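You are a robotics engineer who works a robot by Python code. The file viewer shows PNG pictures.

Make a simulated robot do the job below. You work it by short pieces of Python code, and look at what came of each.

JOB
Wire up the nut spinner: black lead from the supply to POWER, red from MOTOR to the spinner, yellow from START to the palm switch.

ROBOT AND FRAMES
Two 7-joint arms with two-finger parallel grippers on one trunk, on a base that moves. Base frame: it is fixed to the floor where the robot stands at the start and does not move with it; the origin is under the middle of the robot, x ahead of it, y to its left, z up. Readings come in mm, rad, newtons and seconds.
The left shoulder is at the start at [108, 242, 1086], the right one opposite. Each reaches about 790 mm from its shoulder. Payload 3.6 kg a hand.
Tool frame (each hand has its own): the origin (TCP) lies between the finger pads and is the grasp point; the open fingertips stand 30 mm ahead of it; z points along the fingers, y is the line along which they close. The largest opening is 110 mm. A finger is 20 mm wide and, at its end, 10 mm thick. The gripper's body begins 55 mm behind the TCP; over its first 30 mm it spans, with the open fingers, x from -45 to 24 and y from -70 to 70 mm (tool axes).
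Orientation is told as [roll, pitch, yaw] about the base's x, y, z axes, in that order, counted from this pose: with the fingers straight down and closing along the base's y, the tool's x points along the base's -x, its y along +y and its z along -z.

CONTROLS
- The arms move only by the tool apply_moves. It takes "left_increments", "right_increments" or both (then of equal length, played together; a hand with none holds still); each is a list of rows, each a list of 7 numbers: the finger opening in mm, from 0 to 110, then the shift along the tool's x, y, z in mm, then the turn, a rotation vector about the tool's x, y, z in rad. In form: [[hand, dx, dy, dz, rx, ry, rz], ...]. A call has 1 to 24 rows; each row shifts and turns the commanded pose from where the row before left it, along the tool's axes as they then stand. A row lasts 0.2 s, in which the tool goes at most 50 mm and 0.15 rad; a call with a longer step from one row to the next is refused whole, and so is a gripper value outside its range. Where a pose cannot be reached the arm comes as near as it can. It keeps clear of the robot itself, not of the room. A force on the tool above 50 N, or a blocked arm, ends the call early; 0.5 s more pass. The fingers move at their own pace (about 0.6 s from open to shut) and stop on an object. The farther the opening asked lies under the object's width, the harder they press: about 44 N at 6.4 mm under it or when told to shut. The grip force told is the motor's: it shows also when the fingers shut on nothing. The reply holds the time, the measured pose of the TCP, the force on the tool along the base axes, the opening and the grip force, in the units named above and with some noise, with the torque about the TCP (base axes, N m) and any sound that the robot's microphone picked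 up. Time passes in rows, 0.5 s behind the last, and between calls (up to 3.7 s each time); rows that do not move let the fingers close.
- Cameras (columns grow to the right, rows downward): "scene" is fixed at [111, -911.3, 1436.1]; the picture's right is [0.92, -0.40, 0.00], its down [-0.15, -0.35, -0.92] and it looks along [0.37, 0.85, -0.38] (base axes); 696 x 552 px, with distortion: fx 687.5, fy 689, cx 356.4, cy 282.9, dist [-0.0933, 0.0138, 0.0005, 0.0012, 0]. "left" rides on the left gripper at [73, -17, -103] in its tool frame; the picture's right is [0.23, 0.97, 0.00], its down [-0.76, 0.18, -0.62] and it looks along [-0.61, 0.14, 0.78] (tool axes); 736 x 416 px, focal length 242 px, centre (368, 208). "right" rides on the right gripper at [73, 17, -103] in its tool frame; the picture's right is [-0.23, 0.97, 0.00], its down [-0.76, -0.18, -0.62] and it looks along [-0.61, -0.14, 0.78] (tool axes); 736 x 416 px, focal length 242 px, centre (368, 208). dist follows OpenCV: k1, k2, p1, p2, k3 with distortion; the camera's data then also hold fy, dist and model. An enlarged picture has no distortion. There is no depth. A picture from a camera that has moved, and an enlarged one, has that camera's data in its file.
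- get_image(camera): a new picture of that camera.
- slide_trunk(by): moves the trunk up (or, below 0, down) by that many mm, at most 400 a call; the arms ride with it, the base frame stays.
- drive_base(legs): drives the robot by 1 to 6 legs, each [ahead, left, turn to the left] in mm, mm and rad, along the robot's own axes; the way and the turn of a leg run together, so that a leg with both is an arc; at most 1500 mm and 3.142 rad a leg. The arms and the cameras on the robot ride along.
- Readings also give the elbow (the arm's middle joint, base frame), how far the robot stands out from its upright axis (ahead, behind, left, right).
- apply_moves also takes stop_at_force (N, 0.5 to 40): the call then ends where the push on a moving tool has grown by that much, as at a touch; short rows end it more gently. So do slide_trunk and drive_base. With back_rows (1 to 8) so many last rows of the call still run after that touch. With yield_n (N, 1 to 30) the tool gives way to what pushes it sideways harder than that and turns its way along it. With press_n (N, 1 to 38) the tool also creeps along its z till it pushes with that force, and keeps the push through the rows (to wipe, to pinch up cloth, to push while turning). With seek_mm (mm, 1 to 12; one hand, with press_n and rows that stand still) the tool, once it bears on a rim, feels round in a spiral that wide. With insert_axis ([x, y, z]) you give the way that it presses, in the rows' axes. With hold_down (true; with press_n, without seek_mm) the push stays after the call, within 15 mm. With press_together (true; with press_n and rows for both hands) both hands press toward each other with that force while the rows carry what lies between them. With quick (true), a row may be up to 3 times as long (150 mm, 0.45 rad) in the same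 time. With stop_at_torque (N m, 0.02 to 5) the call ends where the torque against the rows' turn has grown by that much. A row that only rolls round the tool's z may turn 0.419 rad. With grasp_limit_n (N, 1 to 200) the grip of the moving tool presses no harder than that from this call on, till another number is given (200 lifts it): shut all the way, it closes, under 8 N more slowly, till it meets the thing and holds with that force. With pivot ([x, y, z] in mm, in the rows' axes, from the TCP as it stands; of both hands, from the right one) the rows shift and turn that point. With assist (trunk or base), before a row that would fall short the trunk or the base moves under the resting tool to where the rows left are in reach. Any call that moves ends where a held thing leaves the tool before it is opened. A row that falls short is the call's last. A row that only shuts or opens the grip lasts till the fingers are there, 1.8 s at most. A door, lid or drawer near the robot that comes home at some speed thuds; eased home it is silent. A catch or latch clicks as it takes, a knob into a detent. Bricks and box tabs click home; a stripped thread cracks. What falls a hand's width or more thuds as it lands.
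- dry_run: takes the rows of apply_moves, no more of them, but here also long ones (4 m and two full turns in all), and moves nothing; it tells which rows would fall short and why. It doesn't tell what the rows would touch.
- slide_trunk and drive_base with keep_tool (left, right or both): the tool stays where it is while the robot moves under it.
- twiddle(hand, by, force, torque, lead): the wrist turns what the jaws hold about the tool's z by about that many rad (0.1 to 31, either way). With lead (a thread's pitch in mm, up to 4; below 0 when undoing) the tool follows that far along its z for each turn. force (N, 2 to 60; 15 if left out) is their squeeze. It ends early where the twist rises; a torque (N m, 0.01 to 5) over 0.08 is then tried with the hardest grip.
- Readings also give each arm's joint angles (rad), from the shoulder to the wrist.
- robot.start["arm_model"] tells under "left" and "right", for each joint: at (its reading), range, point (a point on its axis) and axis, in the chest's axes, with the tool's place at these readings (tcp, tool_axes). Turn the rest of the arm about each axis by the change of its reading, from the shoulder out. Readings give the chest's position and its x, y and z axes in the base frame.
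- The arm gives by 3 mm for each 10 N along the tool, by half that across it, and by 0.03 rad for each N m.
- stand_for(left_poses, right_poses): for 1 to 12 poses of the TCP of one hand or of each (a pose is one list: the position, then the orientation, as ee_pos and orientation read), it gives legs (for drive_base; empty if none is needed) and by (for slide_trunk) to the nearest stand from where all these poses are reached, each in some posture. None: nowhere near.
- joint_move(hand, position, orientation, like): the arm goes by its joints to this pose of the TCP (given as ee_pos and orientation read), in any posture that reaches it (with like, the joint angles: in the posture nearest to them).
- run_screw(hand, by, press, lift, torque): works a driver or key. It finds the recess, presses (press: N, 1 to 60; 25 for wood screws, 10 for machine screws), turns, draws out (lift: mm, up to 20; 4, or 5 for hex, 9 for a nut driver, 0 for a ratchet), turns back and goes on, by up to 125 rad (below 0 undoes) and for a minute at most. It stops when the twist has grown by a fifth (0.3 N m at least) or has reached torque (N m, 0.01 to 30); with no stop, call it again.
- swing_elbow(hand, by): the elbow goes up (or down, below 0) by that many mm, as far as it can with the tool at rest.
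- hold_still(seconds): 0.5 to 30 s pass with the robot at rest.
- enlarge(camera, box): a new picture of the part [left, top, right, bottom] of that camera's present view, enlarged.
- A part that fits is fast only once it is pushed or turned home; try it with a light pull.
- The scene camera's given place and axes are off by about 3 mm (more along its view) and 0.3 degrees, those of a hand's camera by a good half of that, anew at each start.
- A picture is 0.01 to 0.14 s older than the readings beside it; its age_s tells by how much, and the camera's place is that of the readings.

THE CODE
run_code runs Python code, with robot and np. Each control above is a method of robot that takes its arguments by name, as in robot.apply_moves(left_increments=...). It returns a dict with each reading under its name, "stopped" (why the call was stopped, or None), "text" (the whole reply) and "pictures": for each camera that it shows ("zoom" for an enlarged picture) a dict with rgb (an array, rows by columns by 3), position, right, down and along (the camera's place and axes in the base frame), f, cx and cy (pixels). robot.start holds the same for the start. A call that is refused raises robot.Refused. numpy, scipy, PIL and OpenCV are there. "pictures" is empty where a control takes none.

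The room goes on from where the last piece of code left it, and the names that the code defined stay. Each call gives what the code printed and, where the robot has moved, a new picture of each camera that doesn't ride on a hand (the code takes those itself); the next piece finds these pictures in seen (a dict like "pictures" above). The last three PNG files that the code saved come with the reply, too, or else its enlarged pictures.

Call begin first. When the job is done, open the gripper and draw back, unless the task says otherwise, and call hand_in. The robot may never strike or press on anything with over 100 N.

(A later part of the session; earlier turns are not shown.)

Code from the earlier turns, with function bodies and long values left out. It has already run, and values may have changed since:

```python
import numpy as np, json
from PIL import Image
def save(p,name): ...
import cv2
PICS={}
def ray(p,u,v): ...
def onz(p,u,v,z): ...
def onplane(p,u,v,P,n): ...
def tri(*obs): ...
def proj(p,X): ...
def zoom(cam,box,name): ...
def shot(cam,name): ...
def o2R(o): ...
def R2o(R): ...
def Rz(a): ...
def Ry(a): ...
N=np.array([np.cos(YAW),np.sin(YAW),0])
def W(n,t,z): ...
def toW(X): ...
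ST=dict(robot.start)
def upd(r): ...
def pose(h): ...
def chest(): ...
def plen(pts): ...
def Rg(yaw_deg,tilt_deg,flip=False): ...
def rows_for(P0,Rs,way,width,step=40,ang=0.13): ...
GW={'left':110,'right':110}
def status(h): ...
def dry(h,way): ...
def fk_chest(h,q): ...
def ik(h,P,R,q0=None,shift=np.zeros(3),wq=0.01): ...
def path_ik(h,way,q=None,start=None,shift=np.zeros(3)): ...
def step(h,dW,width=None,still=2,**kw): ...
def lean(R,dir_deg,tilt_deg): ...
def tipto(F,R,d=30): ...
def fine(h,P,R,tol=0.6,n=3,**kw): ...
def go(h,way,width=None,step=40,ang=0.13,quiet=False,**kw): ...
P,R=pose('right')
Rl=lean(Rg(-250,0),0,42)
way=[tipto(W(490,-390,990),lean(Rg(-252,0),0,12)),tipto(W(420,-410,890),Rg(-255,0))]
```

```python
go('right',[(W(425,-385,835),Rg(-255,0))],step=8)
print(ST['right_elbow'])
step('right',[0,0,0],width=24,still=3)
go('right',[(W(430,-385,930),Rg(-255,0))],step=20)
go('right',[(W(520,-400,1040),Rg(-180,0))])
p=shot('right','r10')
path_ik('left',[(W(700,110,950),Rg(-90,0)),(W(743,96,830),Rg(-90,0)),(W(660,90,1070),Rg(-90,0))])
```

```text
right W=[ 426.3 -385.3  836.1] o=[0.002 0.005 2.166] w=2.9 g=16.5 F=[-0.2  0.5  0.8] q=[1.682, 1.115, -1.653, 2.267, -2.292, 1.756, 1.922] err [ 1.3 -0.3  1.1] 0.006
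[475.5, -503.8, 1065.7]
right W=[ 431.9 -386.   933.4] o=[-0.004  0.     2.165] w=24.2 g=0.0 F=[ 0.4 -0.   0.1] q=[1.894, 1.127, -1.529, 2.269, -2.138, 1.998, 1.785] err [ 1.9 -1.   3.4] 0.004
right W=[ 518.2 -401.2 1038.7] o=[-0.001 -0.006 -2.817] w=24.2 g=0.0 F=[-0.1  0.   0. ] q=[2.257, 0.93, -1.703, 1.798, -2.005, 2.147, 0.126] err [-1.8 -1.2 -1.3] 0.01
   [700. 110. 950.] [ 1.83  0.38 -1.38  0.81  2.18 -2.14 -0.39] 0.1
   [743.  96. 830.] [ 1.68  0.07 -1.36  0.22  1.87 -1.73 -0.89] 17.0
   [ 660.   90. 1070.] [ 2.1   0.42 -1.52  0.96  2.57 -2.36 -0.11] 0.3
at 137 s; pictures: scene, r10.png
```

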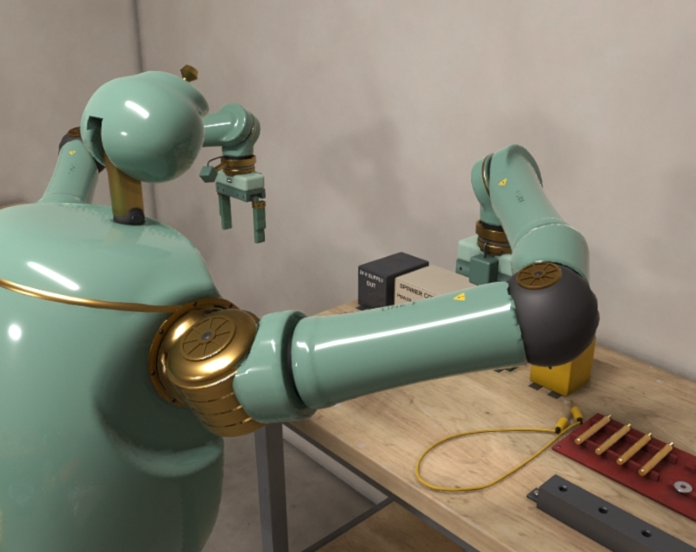

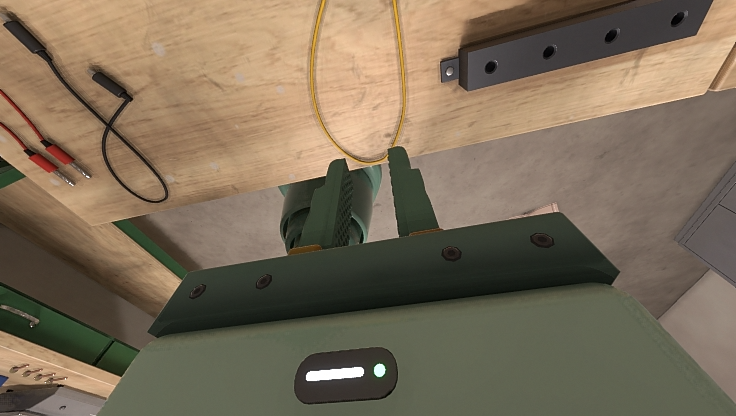

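```python
go('left',[(W(600,150,980),Rg(0,0)),(W(690,120,900),Rg(0,0))],width=18)
p=shot('left','l8')
c=proj(p,W(700,110,800)); print(c)
p=zoom('left',[c[0]-110,c[1]-62,c[0]+110,c[1]+62],'l8z')
```

```text
left W=[686.8 119.5 899.9] o=[-0.003  0.004  0.332] w=18.3 g=0.2 F=[-0.1  0.7 -0.3] q=[1.957, 0.45, -1.887, 0.96, 2.358, -1.73, 1.012] err [-3.2 -0.5 -0.1] 0.005
[355.571 139.192]
at 139 s; pictures: scene, l8.png, l8z.png
```

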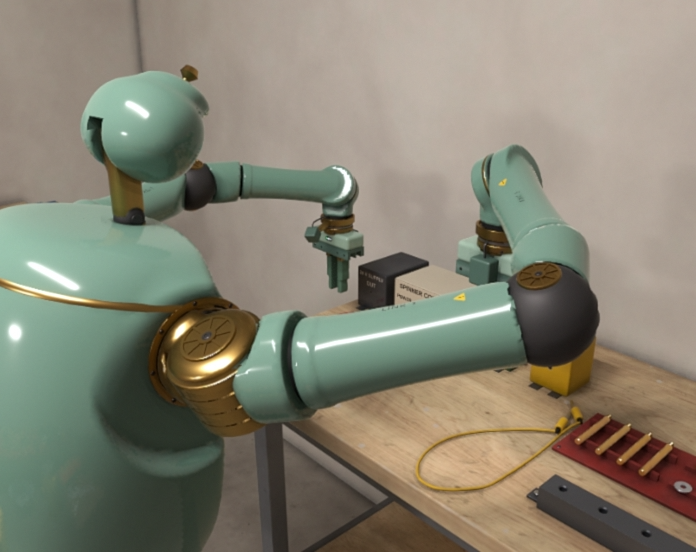

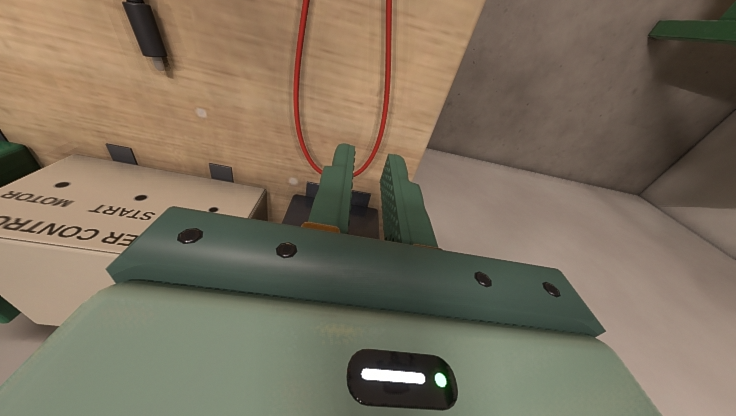

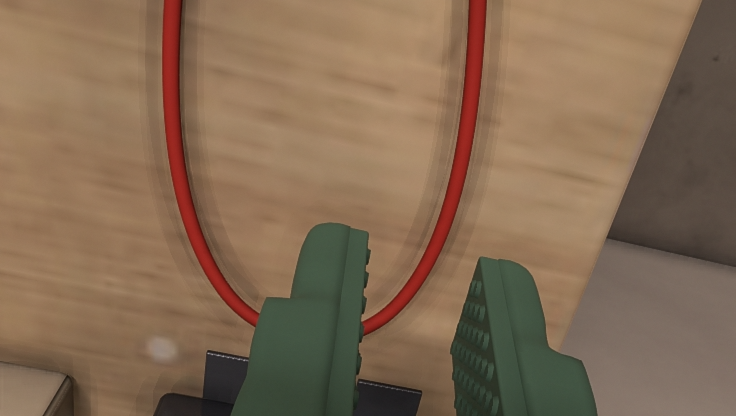

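```python
p=PICS['l8z']
pts=[toW(onz(p,u,v,800.5)) for u,v in [(470,100),(463,150),(453,197),(440,240),(420,280)]]; print(np.array(pts))
d=pts[3]-pts[1]; ya=np.degrees(np.arctan2(d[1],d[0])); print(ya)
A=pts[2]; Rr=Rg(ya,0)
assert A[0]<712 and abs(ya)<18
go('left',[(W(A[0],A[1],842),Rr)],step=15); fine('left',W(A[0],A[1],838),Rr,tol=1.2)
go('left',[(W(A[0],A[1],826),Rr)],step=1,stop_at_force=2.5)
p=zoom('left',[290,110,450,200],'l9z')
```

```text
[[667.656 128.031 800.5  ]
 [679.565 129.574 800.5  ]
 [691.819 130.273 800.5  ]
 [704.091 129.956 800.5  ]
 [716.81  127.511 800.5  ]]
0.8945749807142132
left W=[693.1 130.3 842.8] o=[-0.003 -0.006  0.346] w=18.3 g=0.0 F=[ 0.   0.  -0.1] q=[1.841, 0.438, -1.873, 0.89, 2.257, -1.618, 0.935] err [1.3 0.  0.8] 0.007
left W=[692.1 129.8 838.3] o=[0.004 0.003 0.349] w=18.3 g=0.0 F=[-0.1  0.9  1.1] q=[1.831, 0.431, -1.874, 0.881, 2.257, -1.623, 0.934] err [ 0.3 -0.5  0.3]
["stopped in row 11 (left hand): the force on the tool changed by as much as was asked; the commanded pose now lies on the row's line, as far along as the tool got"]
STOPPED
left W=[692.8 130.8 830.2] o=[0.    0.    0.347] w=18.3 g=0.1 F=[ 0.7  0.1 -0.2] q=[1.813, 0.428, -1.868, 0.871, 2.241, -1.602, 0.92] err [1.  0.6 4.2] 0.001
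at 143 s; pictures: scene, l9z.png
```

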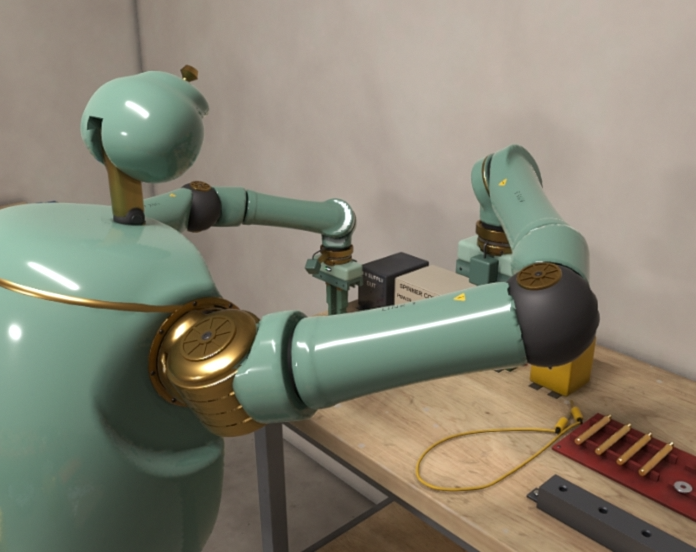

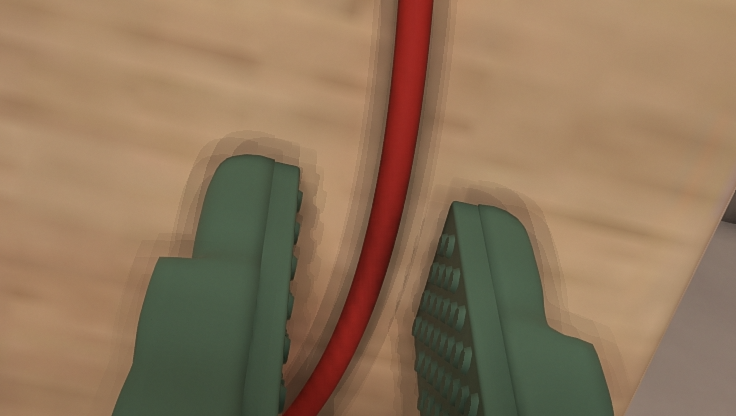

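```python
step('left',[0,0,-0.4])
step('left',[0,0,0],width=0,still=4,grasp_limit_n=15); print(status('left'))
P,R=pose('left')
go('left',[(W(670,120,900),R)],step=10)
print(status('left'))
way=[tipto(W(610,100,1000),lean(Rg(0,0),0,15)),tipto(W(600,90,1165),lean(Rg(-30,0),0,40))]
path_ik('left',way+[tipto(W(705,-160,1165),lean(Rg(-90,0),-15,50)),tipto(W(600,-160,1070),lean(Rg(-90,0),-15,35)),tipto(W(430,-160,805),Rg(-90,0))]); dry('left',way)
```

```text
left W=[694.1 130.8 830.4] o=[-0.002  0.003  0.347] w=3.3 g=17.4 F=[ 0.   1.  -0.5] q=[1.812, 0.422, -1.864, 0.855, 2.246, -1.611, 0.915]
left W=[668.3 118.7 899.7] o=[-0.002  0.003  0.347] w=3.3 g=17.5 F=[ 1.1 -0.8  0.8] q=[1.965, 0.524, -1.864, 1.119, 2.316, -1.724, 1.112] err [-1.7 -1.3 -0.3] 0.0
left W=[668.3 118.7 899.7] o=[-0.002  0.003  0.347] w=3.3 g=17.5 F=[ 1.1 -0.8  0.8] q=[1.965, 0.524, -1.864, 1.119, 2.316, -1.724, 1.112]
   [ 602.  100. 1029.] [ 2.15  0.77 -1.65  1.69  2.22 -1.87  1.52] 0.0
   [ 581.   90. 1188.] [ 2.34  0.8  -1.42  1.83  2.11 -1.99  1.16] 0.0
   [ 683. -154. 1184.] [ 2.15  0.11 -1.33  1.23  1.62 -1.65  0.08] 0.0
   [ 583. -156. 1095.] [ 2.15  0.2  -1.46  1.61  1.91 -1.8   0.44] 0.0
   [ 430. -160.  835.] [ 1.74  0.12 -1.71  1.81  2.   -1.74  0.67] 0.0
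every row is in reach
at 149 s; pictures: scene
```

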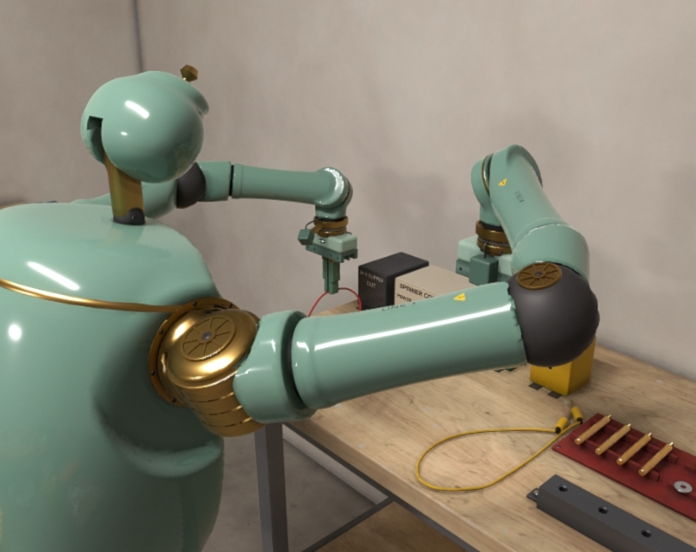

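```python
go('right',[(W(540,-440,1020),Rg(-260,0)),(W(560,-440,1000),Rg(-280,25))])
print(ST['right_elbow'])
way=[tipto(W(610,100,1000),lean(Rg(0,0),0,15)),tipto(W(570,85,1100),lean(Rg(-20,0),0,30)),tipto(W(570,80,1175),lean(Rg(-30,0),0,40))]
go('left',way,step=7,ang=0.05)
upd(robot.hold_still(seconds=2))
p=shot('right','r11')
```

```text
right W=[ 559.7 -439.6 1000.9] o=[-0.001 -0.435  1.727] w=24.2 g=0.1 F=[-0.2  0.5 -0.3] q=[1.799, 1.096, -1.278, 1.623, -1.841, 1.894, 1.702] err [-0.3  0.4  0.9] 0.002
[478.0, -498.8, 1093.5]
left W=[ 549.2   80.7 1198. ] o=[ 0.398 -0.592 -0.309] w=3.3 g=16.8 F=[ 0.7 -0.4  0.3] q=[2.574, 0.812, -1.648, 1.916, 2.189, -1.859, 1.18] err [-1.5  0.7  0. ] 0.006
at 166 s; pictures: scene, r11.png
```

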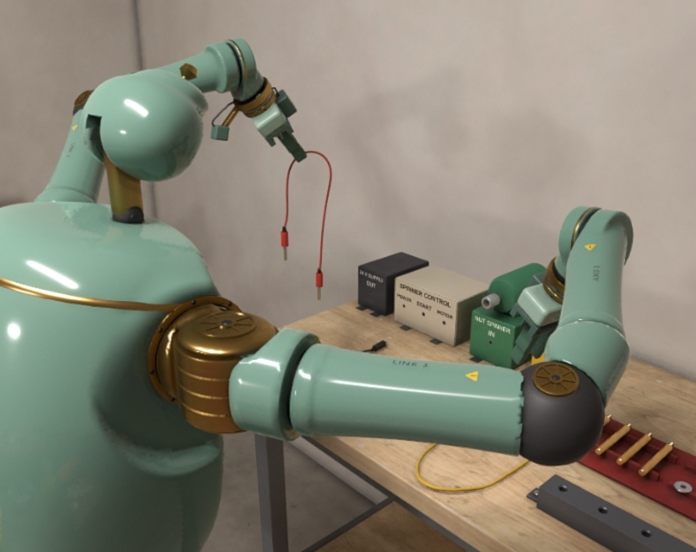

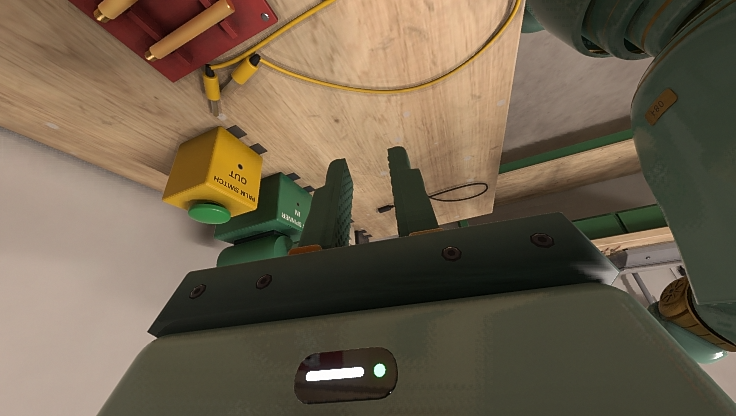

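```python
Rl=lean(Rg(-90,0),-10,45)
way=[tipto(W(620,-40,1175),lean(Rg(-60,0),-5,42)),tipto(W(690,-145,1160),Rl)]
go('left',way,step=8,ang=0.04)
upd(robot.hold_still(seconds=5))
p=zoom('scene',[380,200,600,400],'s3')
```

```text
left W=[ 666.5 -143.  1179. ] o=[ 0.782 -0.121 -1.296] w=3.3 g=17.3 F=[ 0.2 -0.5 -0.8] q=[2.243, 0.126, -1.459, 1.25, 1.787, -1.696, 0.103] err [-2.6 -1.7 -2.2] 0.008
at 182 s; pictures: scene, s3.png
```

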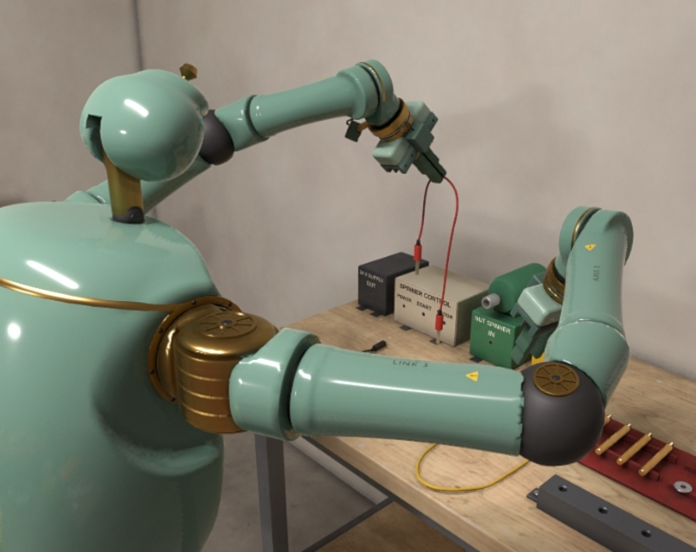

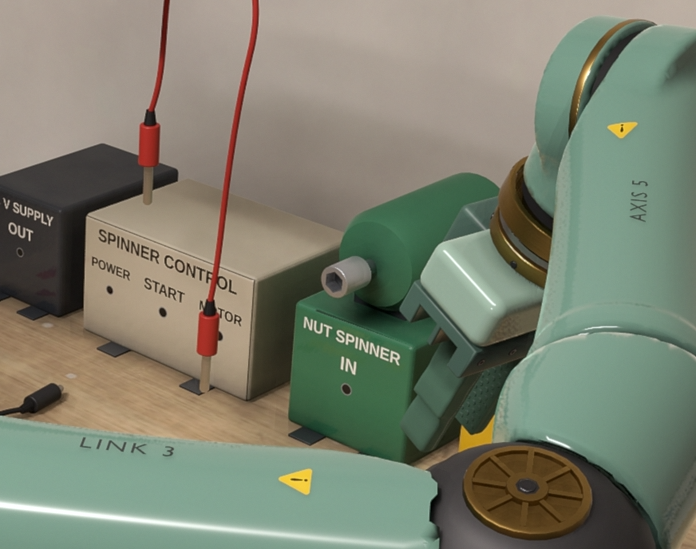

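```python
p=PICS['s3']; print(toW(onplane(p,205,392,W(680,0,0),N)),toW(onplane(p,148,203,W(680,0,0),N)))
way=[tipto(W(695,-145,1115),Rl),tipto(W(665,-145,1080),Rl),tipto(W(630,-140,1005),lean(Rg(-90,0),-10,35)),tipto(W(570,-140,960),lean(Rg(-90,0),-10,25))]
go('left',way,step=6,ang=0.04)
way=[tipto(W(490,-145,890),lean(Rg(-90,0),-10,12)),tipto(W(435,-150,825),Rg(-90,0))]
go('left',way,step=8,ang=0.04)
p=shot('left','l10')
```

```text
[ 680.    -169.984  850.011] [ 680.    -111.973  970.657]
left W=[ 557.6 -137.8  988.1] o=[ 0.428 -0.069 -1.253] w=3.3 g=17.8 F=[ 0.1 -1.1 -0.4] q=[2.101, 0.234, -1.66, 1.74, 1.923, -1.684, 0.483] err [0.1 0.  0.9] 0.005
left W=[ 432.9 -151.1  853.8] o=[ 0.005 -0.007 -1.243] w=3.3 g=17.7 F=[ 0.6 -0.7 -0.5] q=[1.899, 0.145, -1.792, 1.854, 2.059, -1.6, 0.607] err [-2.1 -1.1 -1.2] 0.01
at 197 s; pictures: scene, l10.png
```

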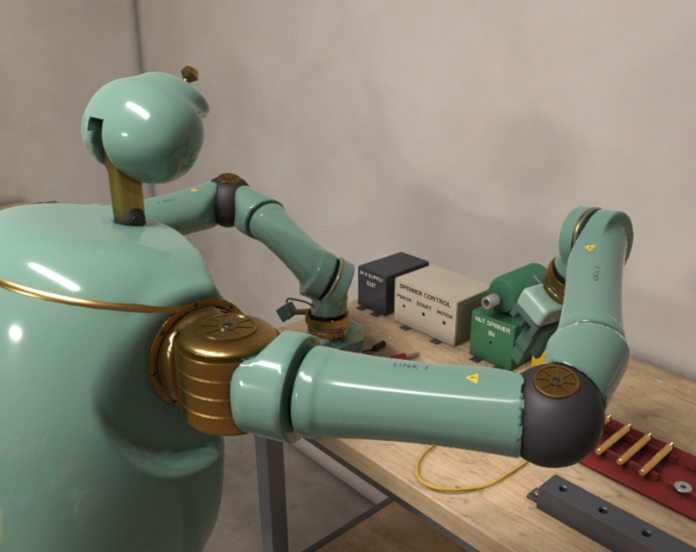

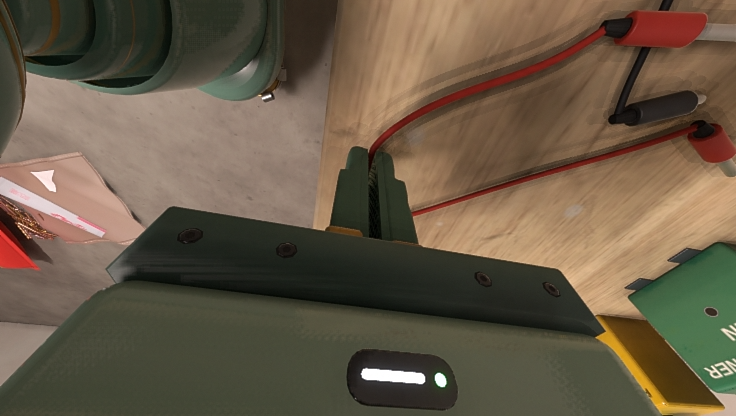

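```python
p=PICS['l10']; print([toW(onz(p,u,v,806)).round() for u,v in [(610,28),(700,28),(697,128),(730,170),(615,120),(700,98)]])
go('left',[(W(470,-215,900),Rg(-100,0)),(W(480,-270,900),Rg(-115,0))],step=6,ang=0.04)
p=shot('left','l10')
```

```text
[array([537., -56., 806.]), array([581., -46., 806.]), array([634., -87., 806.]), array([ 689., -105.,  806.]), array([578., -94., 806.]), array([616., -72., 806.])]
left W=[ 480.7 -269.6  901.1] o=[ 0.    -0.001 -1.673] w=3.3 g=17.1 F=[0.5 0.7 0. ] q=[1.88, -0.241, -1.637, 1.225, 2.234, -1.833, 0.044] err [0.7 0.4 1.1] 0.002
at 203 s; pictures: scene, l10.png
```

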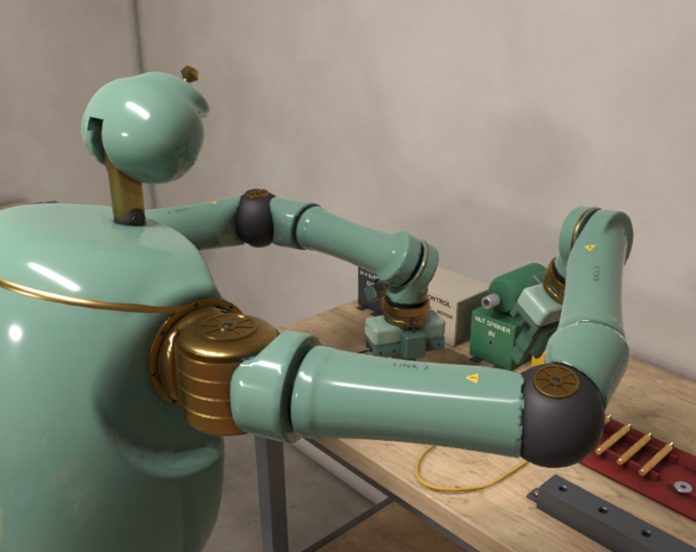

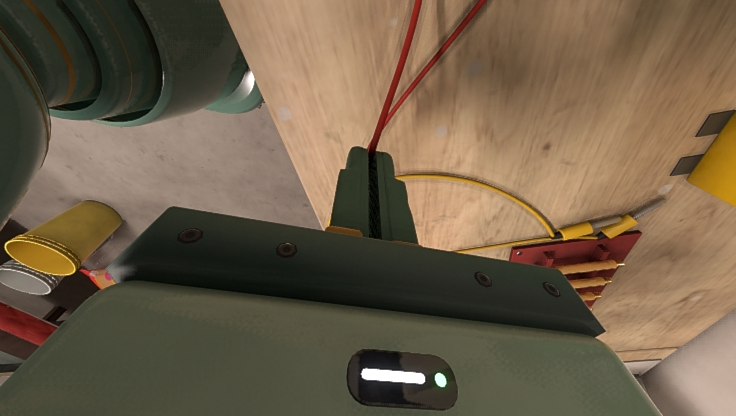

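```python
go('right',[(W(620,-450,1020),Rg(-265,50))],width=110)
print(ST['right_elbow'])
p=shot('right','r11')
c=proj(p,W(580,-100,800)); print(c)
p=zoom('right',[c[0]-140,max(0,c[1]-80),c[0]+140,c[1]+80],'r11z')
```

```text
right W=[ 618.8 -450.6 1017.8] o=[ 0.    -0.88   1.995] w=109.9 g=0.0 F=[0.6 0.2 0. ] q=[1.78, 0.864, -1.285, 0.955, -1.583, 2.128, 0.97] err [-1.2 -0.6 -2.2] 0.009
[517.2, -438.7, 1087.1]
[377.505  98.576]
at 205 s; pictures: scene, r11.png, r11z.png
```

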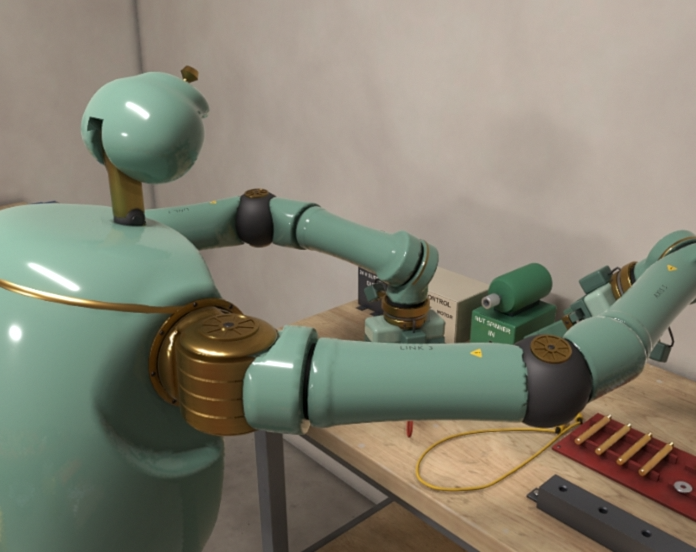

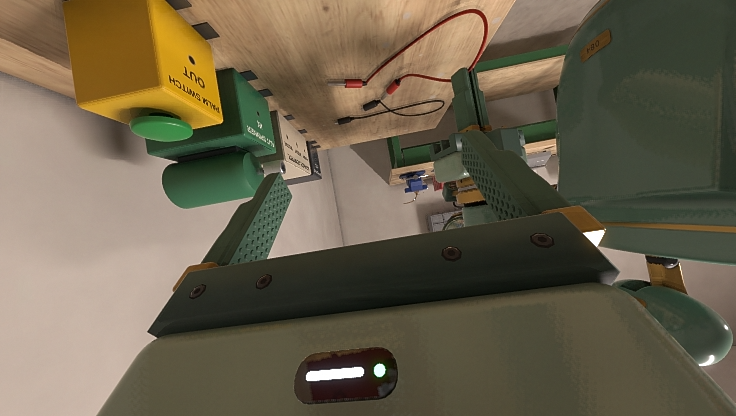

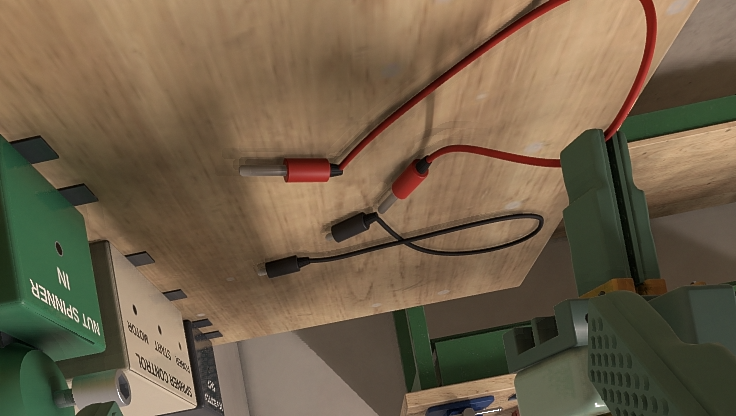

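```python
go('left',[(W(455,-270,860),Rg(-115,0)),(W(455,-265,834),Rg(-115,0))],step=6,ang=0.04)
step('left',[0,0,0],width=22,still=3)
go('left',[(W(455,-265,920),Rg(-115,0))],step=20)
go('left',[(W(520,-120,980),Rg(-150,0)),(W(620,-20,960),Rg(0,20,True))],width=30)
p=shot('left','l11')
p=shot('right','r11')
```

```text
left W=[ 457.8 -265.2  833.7] o=[ 0.    -0.003 -1.673] w=3.3 g=17.3 F=[0.3 0.4 0.5] q=[1.752, -0.223, -1.716, 1.319, 2.068, -1.714, 0.079] err [ 2.8 -0.2 -0.3] 0.004
left W=[ 452.6 -265.7  919.9] o=[ 0.     0.002 -1.68 ] w=22.2 g=0.0 F=[-0.2  0.3  0.2] q=[1.936, -0.216, -1.627, 1.358, 2.278, -1.838, 0.143] err [-2.4 -0.7 -0.1] 0.005
left W=[620.8 -19.5 960. ] o=[-0.003  0.347 -2.804] w=30.0 g=0.0 F=[-0.3  0.5  0. ] q=[1.677, 0.431, -1.216, 1.635, 1.876, -2.143, -1.295] err [0.8 0.5 0. ] 0.007
at 213 s; pictures: scene, l11.png, r11.png
```

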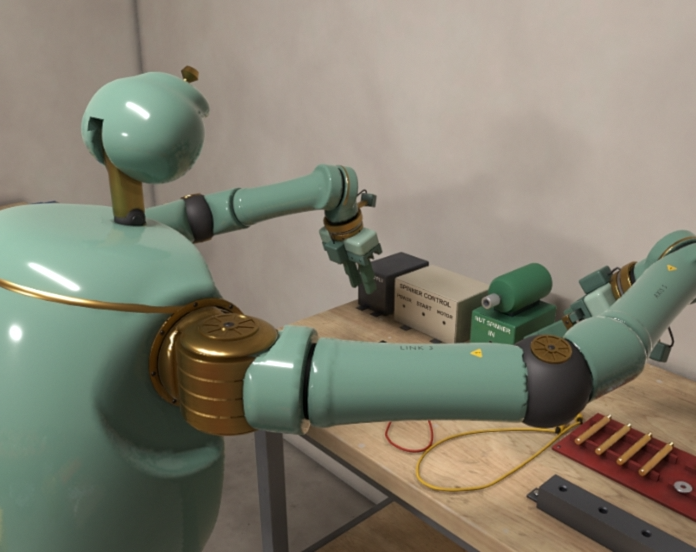

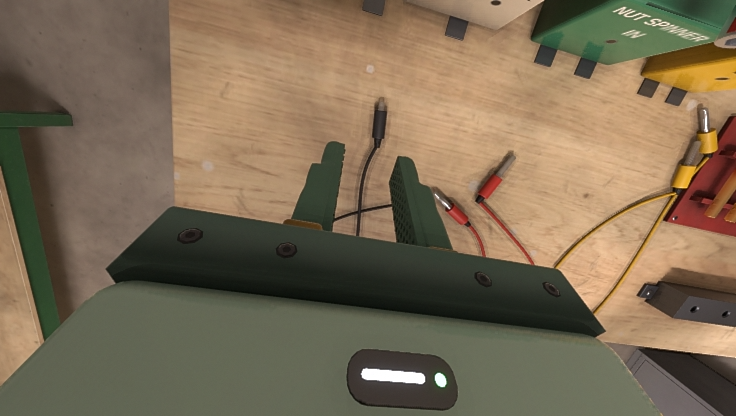

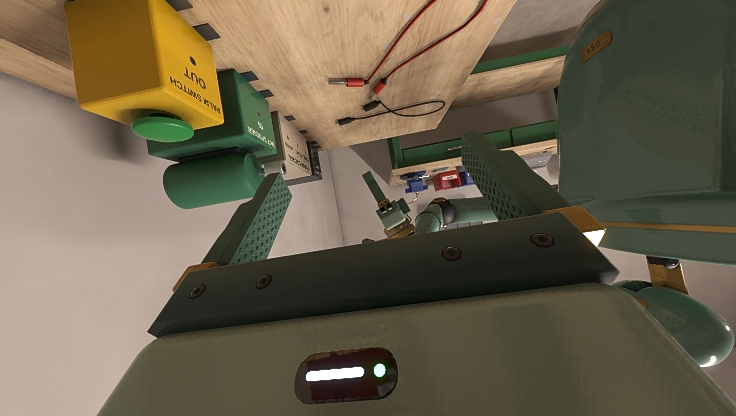

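```python
SOCK={'supply':W(772,108,842),'power':W(772,6.6,842),'start':W(772,-49,842),'motor':W(772,-104,842),'spin':W(772,-219.5,842),'palm':W(772,-350,842)}
def zoom_at(cam,X,name,half=62):
    P,R=pose(cam); s=-1 if cam=='left' else 1
    pc={'position':P+R@[73,17*s,-103],'right':R@[-0.229*s,0.9734,0],'down':R@[-0.7607,-0.179*s,-0.624],'along':R@[-0.6074,-0.143*s,0.7815],'f':242.2,'cx':368,'cy':208}
    c=proj(pc,X); hh=half*416/736
    if not(8<c[0]<728 and 8<c[1]<408): return None
    x0=int(np.clip(c[0]-half,0,736-2*half)); y0=int(np.clip(c[1]-hh,0,416-2*hh-1))
    return zoom(cam,[x0,y0,x0+2*half,y0+int(round(2*hh))],name)
OBS={k:[] for k in SOCK}
def survey(h,names,tag):
    for k in names:
        p=zoom_at(h,SOCK[k],f'{tag}_{k}')
        if p is not None: OBS[k].append(f'{tag}_{k}')
def sheet(items,name,size=140,cols=6,scale=1.5):
    ims=[]
    for nm,c,mark in items:
        im=np.asarray(PICS[nm]['rgb']).astype('uint8'); x0,y0=int(c[0])-size//2,int(c[1])-size//2
        pad=np.pad(im,((size,size),(size,size),(0,0))); cr=pad[y0+size:y0+2*size,x0+size:x0+2*size].copy()
        cr=cv2.resize(cr,None,fx=scale,fy=scale,interpolation=cv2.INTER_CUBIC)
        for m in mark: cv2.drawMarker(cr,(int(round((m[0]-x0+.5)*scale-.5)),int(round((m[1]-y0+.5)*scale-.5))),(0,255,255),cv2.MARKER_CROSS,9,1)
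        cv2.putText(cr,nm,(2,12),0,0.45,(255,0,255),1); ims.append(cr)
    while len(ims)%cols: ims.append(np.zeros_like(ims[0]))
    Image.fromarray(np.vstack([np.hstack(ims[i:i+cols]) for i in range(0,len(ims),cols)])).save(name)
for i,(P,R) in enumerate([(W(690,-70,900),Rg(0,55,True)),(W(690,70,900),Rg(0,55,True)),(W(660,60,860),Rg(0,68,True)),(W(660,-70,860),Rg(0,68,True))]):
    go('left',[(P,R)],width=70); upd(robot.hold_still(seconds=0.5))
    survey('left',['supply','power','start','motor'],f'a{i}')
    if i==2: shot('left','l12')
sheet([(nm,proj(PICS[nm],SOCK[k]),[proj(PICS[nm],SOCK[k])]) for k in OBS for nm in OBS[k]],'sheet.png',cols=4)
Image.open('l12.png').save('l12.png')
```

```text
left W=[690.9 -70.4 902. ] o=[ 0.002  0.965 -2.816] w=70.4 g=0.0 F=[ 0.4  0.8 -0.4] q=[1.433, 0.335, -1.319, 1.632, 0.796, -1.641, -1.386] err [ 0.9 -0.4  2. ] 0.01
left W=[687.3  69.9 900.4] o=[-0.004  0.959 -2.816] w=70.4 g=0.0 F=[ 0.4  0.4 -0.6] q=[1.401, 0.73, -1.278, 1.829, 0.82, -1.426, -1.553] err [-2.7 -0.1  0.4] 0.004
left W=[659.7  60.6 861. ] o=[ 0.006  1.184 -2.793] w=70.4 g=0.0 F=[-0.6 -0.6 -1.1] q=[1.211, 0.745, -1.323, 1.922, 0.335, -1.381, -1.328] err [-0.3  0.6  1. ] 0.012
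left W=[657.4 -68.7 860.8] o=[ 0.005  1.183 -2.805] w=70.4 g=0.0 F=[-0.7  0.2 -0.1] q=[1.196, 0.363, -1.314, 1.752, 0.342, -1.618, -1.293] err [-2.6  1.3  0.8] 0.004
at 221 s; pictures: scene, a3_motor.png, sheet.png, l12.png
```

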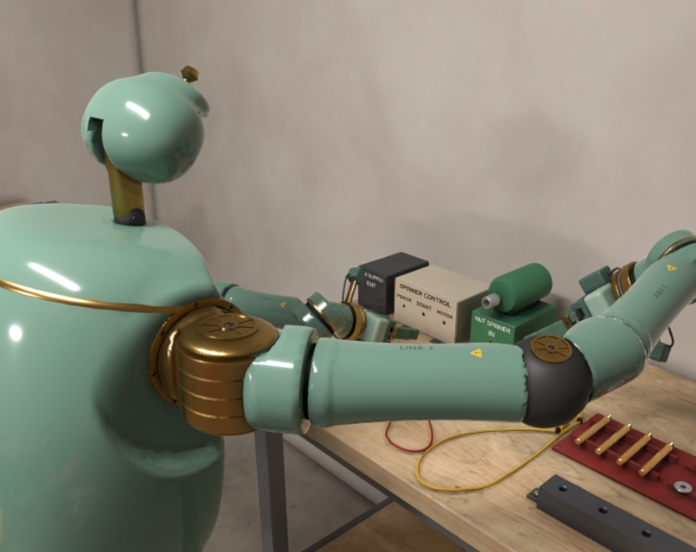

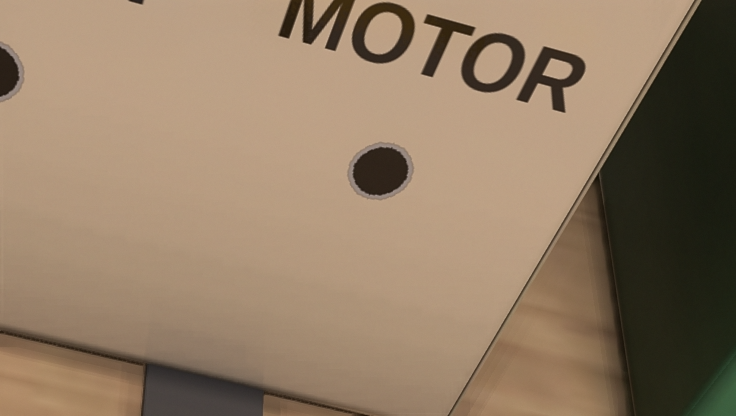

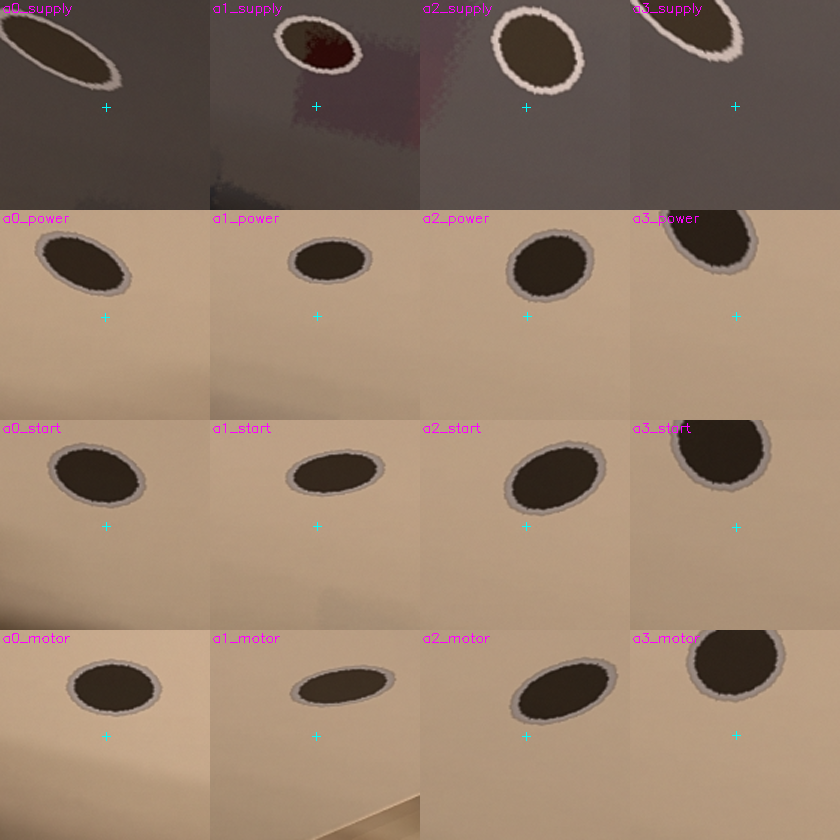

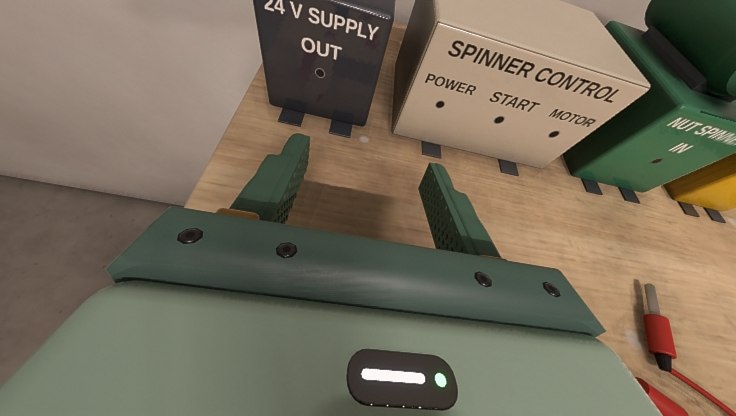

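```python
def find_hole(nm,c,kind,win=130):
    im=np.asarray(PICS[nm]['rgb']).astype('float32'); g=cv2.GaussianBlur(im.mean(2),(0,0),1.0)
    H,Wd=g.shape; x0,x1=max(0,int(c[0])-win),min(Wd,int(c[0])+win); y0,y1=max(0,int(c[1])-win),min(H,int(c[1])+win)
    s=g[y0:y1,x0:x1]; med=np.median(s)
    if kind=='ring':
        b=cv2.GaussianBlur(im[...,2],(0,0),1.0)[y0:y1,x0:x1]; m=b>np.median(b)+35
    else: m=s<med*0.55
    cs,_=cv2.findContours(m.astype('uint8'),cv2.RETR_EXTERNAL,cv2.CHAIN_APPROX_NONE); best=None
    for k in cs:
        if len(k)<30: continue
        e=cv2.fitEllipse(k); a=np.pi*e[1][0]*e[1][1]/4
        if a<200 or abs(cv2.contourArea(k)/a-1)>0.05: continue
        d=np.hypot(e[0][0]+x0-c[0],e[0][1]+y0-c[1])
        if best is None or d<best[0]: best=(d,(e[0][0]+x0,e[0][1]+y0),e[1],k[:,0]+[x0,y0])
    return best
DET={}
def solve_sock(k,names=None):
    ob=[]
    for nm in (names or OBS[k]):
        b=find_hole(nm,proj(PICS[nm],SOCK[k]),'ring' if k in('supply','spin') else 'dark')
        if b is None: print('none',nm); continue
        DET[nm]=b; ob.append((PICS[nm],b[1][0]+.5,b[1][1]+.5))
    X,e=tri(*ob); 
    dia=[]
    for nm in (names or OBS[k]):
        if nm in DET:
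            pts=np.array([toW(onplane(PICS[nm],u+.5,v+.5,X,N)) for u,v in DET[nm][3][::3]]); dia.append(round(2*np.linalg.norm(pts-pts.mean(0),axis=1).mean(),1))
    print(k,toW(X).round(2),e,'dia',np.array(dia)); return X
for k in ['supply','power','start','motor']: SOCK[k]=solve_sock(k)
```

```text
supply [772.38 107.79 848.42] [0.61, 1.16, 1.17, 0.8] dia [7.7 7.6 7.8 7.8]
power [772.9    7.86 848.15] [0.52, 1.18, 1.36, 0.82] dia [6.3 6.2 6.4 6.4]
start [773.24 -47.17 847.97] [0.51, 1.18, 1.43, 0.86] dia [7.3 7.  7.3 7.3]
motor [ 773.64 -102.28  847.75] [0.51, 1.14, 1.45, 0.89] dia [7.2 6.9 7.3 7.3]
at 221 s; pictures: none, as the robot has not moved
```

```python
p=PICS['l11']; print(toW(onz(p,382,99,806)),toW(onz(p,378,147,806)))
go('left',[(W(650,-40,900),Rg(0,50,True)),(W(650,-20,880),Rg(-10,45,True))],width=30)
upd(robot.hold_still(seconds=0.5))
p=shot('left','l13'); p=zoom_at('left',W(670,-20,806),'l13z',half=70)
```

```text
[688.106 -32.736 806.   ] [639.516 -40.173 806.   ]
left W=[653.9 -20.3 880.3] o=[-0.004  0.786 -2.993] w=46.6 g=0.0 F=[ 0.2 -0.5 -0.4] q=[1.276, 0.518, -1.114, 1.819, 0.993, -1.627, -1.707] err [ 3.9 -0.3  0.3] 0.007
at 223 s; pictures: scene, l13.png, l13z.png
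```

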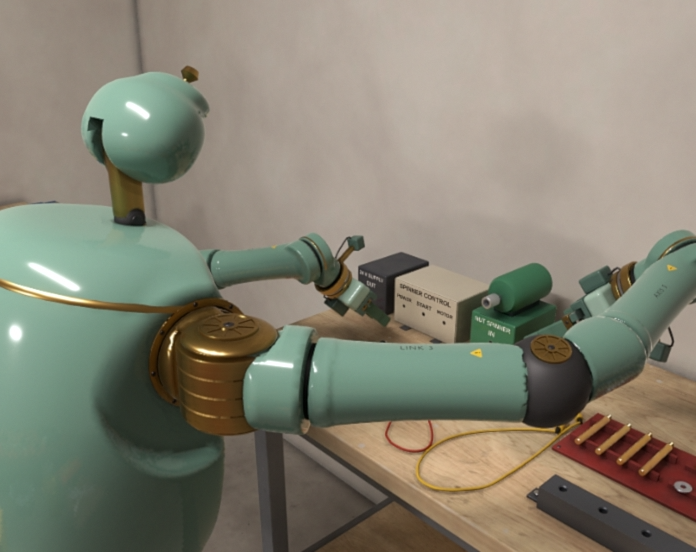

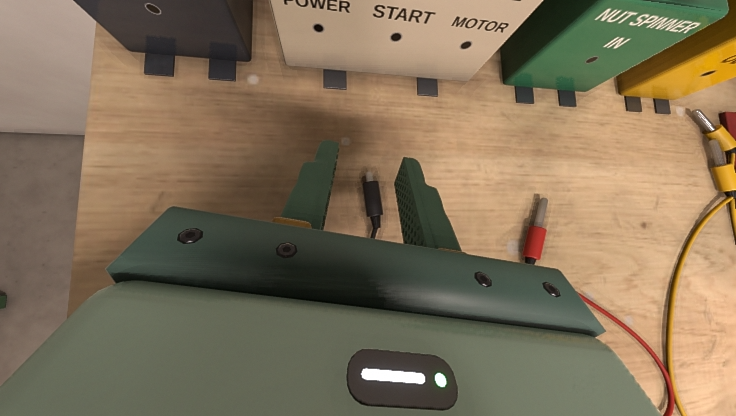

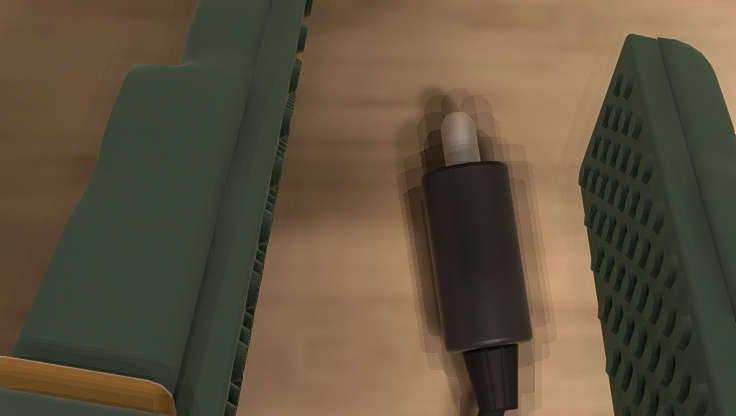

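```python
ZT=799.0
def plug_meas(p,fl,fr,rl,rr,tip,r=6.5):
    z=ZT+r
    FL,FR,RL,RR,TP=[toW(onz(p,u,v,z)) for u,v in (fl,fr,rl,rr,tip)]
    F=(FL+FR)/2;Rr=(RL+RR)/2; d=(F-Rr)/np.linalg.norm(F-Rr); d2=(TP-Rr)/np.linalg.norm(TP-Rr)
    print('front',F.round(1),'rear',Rr.round(1),'tip',TP.round(1),'dia',np.linalg.norm(FL-FR).round(1),np.linalg.norm(RL-RR).round(1),'len',np.linalg.norm(F-Rr).round(1),'pin',((TP-F)@d).round(1),'yaw',np.degrees(np.arctan2(d[1],d[0])).round(1),np.degrees(np.arctan2(d2[1],d2[0])).round(1))
    return F,np.degrees(np.arctan2(d2[1],d2[0]))
F,ya=plug_meas(PICS['l13z'],(424,178),(508,165),(447,350),(532,340),(457,112))
X,e=tri((PICS['l13z'],457,114),(PICS['l11'],382,99)); print(toW(X),e)
```

```text
front [675.5 -34.2 805.5] rear [647.5 -37.4 805.5] tip [685.2 -32.8 805.5] dia 13.9 13.9 len 28.1 pin 9.8 yaw 6.7 7.0
[690.133 -35.472 786.321] [0.7, 0.7]
at 223 s; pictures: none, as the robot has not moved
```

```python
def rel(h,dW,stepmm=1.0,still=0,width=None,**kw):
    if width is not None: GW[h]=width
    P,R=pose(h); d=R.T@W(*dW); n=max(1,int(np.ceil(np.linalg.norm(d)/stepmm-1e-6)))
    assert n+still<=24
    r=upd(robot.apply_moves(**{h+'_increments':[[GW[h]]+list(map(float,d/n))+[0,0,0]]*n+[[GW[h],0,0,0,0,0,0]]*still},**kw))
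    extra=[l for l in r['text'].split('\n') if not l.startswith(('left_','right_','time','trunk travel','robot x','stands out','chest','at ','left joints allow','right joints allow'))]
    if extra: print(extra)
    return r
def grasp_pose(F,ya,back=18,tilt=45,lift=0):
    R=Rg(ya,tilt,True); a=np.radians(ya)
    C=W(F[0]-back*np.cos(a),F[1]-back*np.sin(a),ZT+lift)
    return C-R@np.array([-10,0,30.]),R
P,R=grasp_pose(F,ya,lift=18)
go('left',[(P+[0,0,15],R),(P,R)],width=30,step=15,grasp_limit_n=200); fine('left',P,R,tol=0.8)
p=zoom('left',[290,90,450,200],'g1')
rel('left',[0,0,-22],stop_at_force=2.5); print(status('left'))
p=zoom('left',[290,90,450,200],'g2')
```

```text
left W=[643.5 -37.6 844.1] o=[-0.007  0.784 -2.686] w=30.2 g=0.1 F=[0.1 0.7 0.3] q=[1.211, 0.353, -1.159, 1.733, 0.887, -1.918, -1.29] err [-0.1  0.5 -1.2] 0.009
left W=[643.1 -37.9 846.6] o=[ 0.003  0.789 -2.69 ] w=30.2 g=0.0 F=[ 0.1 -0.4  0. ] q=[1.211, 0.361, -1.157, 1.745, 0.887, -1.906, -1.299] err [-0.5  0.2  1.3]
["stopped in row 20 (left hand): the force on the tool changed by as much as was asked; the commanded pose now lies on the row's line, as far along as the tool got"]
left W=[643.  -37.6 828.3] o=[ 0.001  0.789 -2.69 ] w=30.2 g=0.1 F=[ 0.1 -0.3 -0.1] q=[1.194, 0.361, -1.182, 1.717, 0.84, -1.852, -1.306]
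at 230 s; pictures: scene, g1.png, g2.png
```

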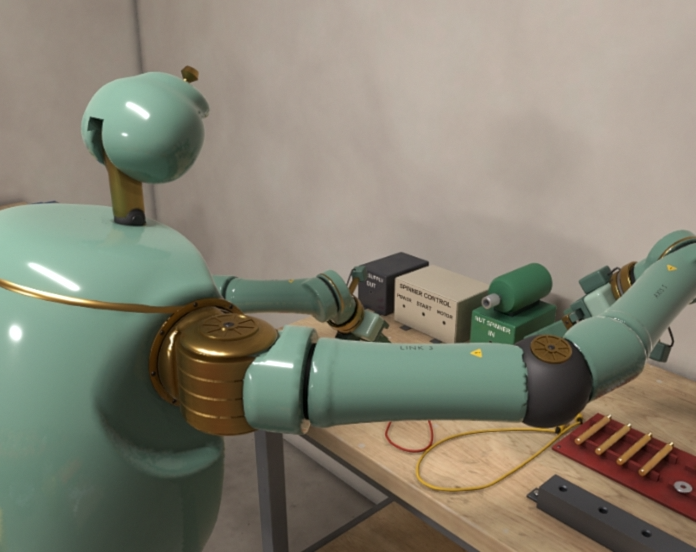

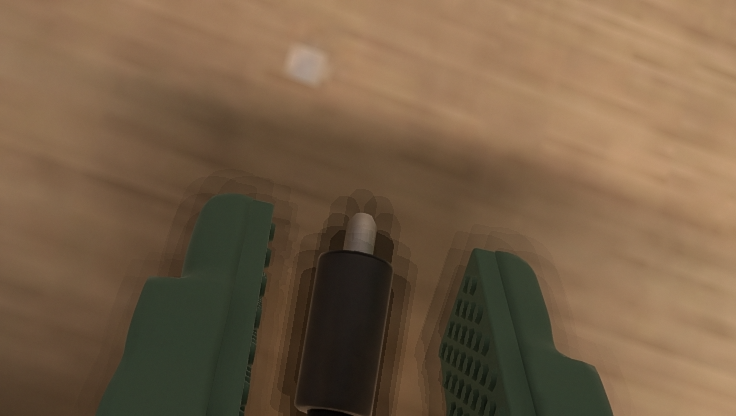

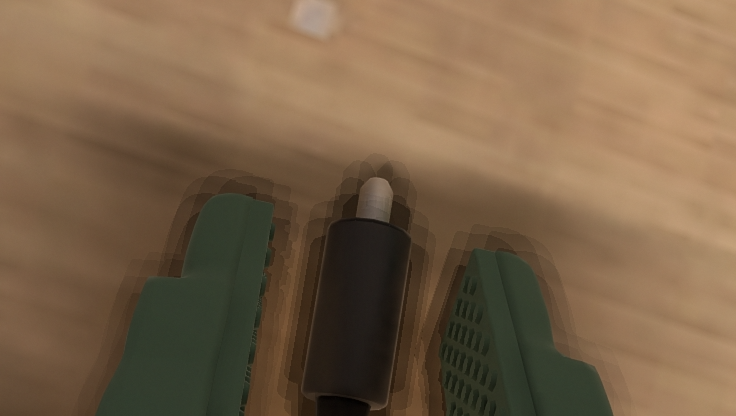

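```python
p=PICS['g2']; P,R=pose('left')
F,ya2=plug_meas(p,(329,224),(411,238),(303,392),(386,408),(376,178),r=7.3)
def totool(h,X): 
    P,R=pose(h); return R.T@(X-P)
c1=onplane(p,273,203,P+R@[0,0,30],R[:,2]); c2=onplane(p,474,249,P+R@[0,0,30],R[:,2])
print('corners tool',totool('left',c1),totool('left',c2),'W',toW(c1),toW(c2))
print('plug front tool',totool('left',W(*F)))
```

```text
front [675.6 -35.  806.3] rear [647.4 -38.8 806.3] tip [684.7 -33.4 806.3] dia 13.8 13.7 len 28.5 pin 9.2 yaw 7.8 8.3
corners tool [ 12.435 -15.23   30.   ] [12.149 16.65  30.   ] W [671.078 -18.968 815.977] [674.659 -50.647 815.797]
plug front tool [ 7.407  1.195 38.687]
at 230 s; pictures: none, as the robot has not moved
```

```python
a=np.radians(ya)
rel('left',[-1.5*np.cos(a),-1.5*np.sin(a),0.2],stepmm=3,still=1)
step('left',[0,0,0],width=16,still=1)
step('left',[0,0,0],width=0,still=3,grasp_limit_n=40); print(status('left'))
upd(robot.hold_still(seconds=0.5))
p=zoom('left',[290,90,450,200],'g3'); G3=pose('left')
rel('left',[0,0,42],stepmm=4,still=2); print(status('left'))
p=zoom('left',[290,90,450,200],'g4')
p=zoom_at('right',W(665,-35,848),'g5',half=62)
```

```text
left W=[641.4 -38.2 829. ] o=[-0.001  0.793 -2.692] w=12.5 g=43.6 F=[-0.7  0.7  3.4] q=[1.192, 0.361, -1.183, 1.723, 0.836, -1.855, -1.302]
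left W=[641.8 -38.8 870.6] o=[-0.001  0.791 -2.691] w=12.5 g=43.8 F=[-0.7  0.2 -0.5] q=[1.237, 0.353, -1.121, 1.777, 0.951, -1.99, -1.281]
at 236 s; pictures: scene, g3.png, g4.png, g5.png
```

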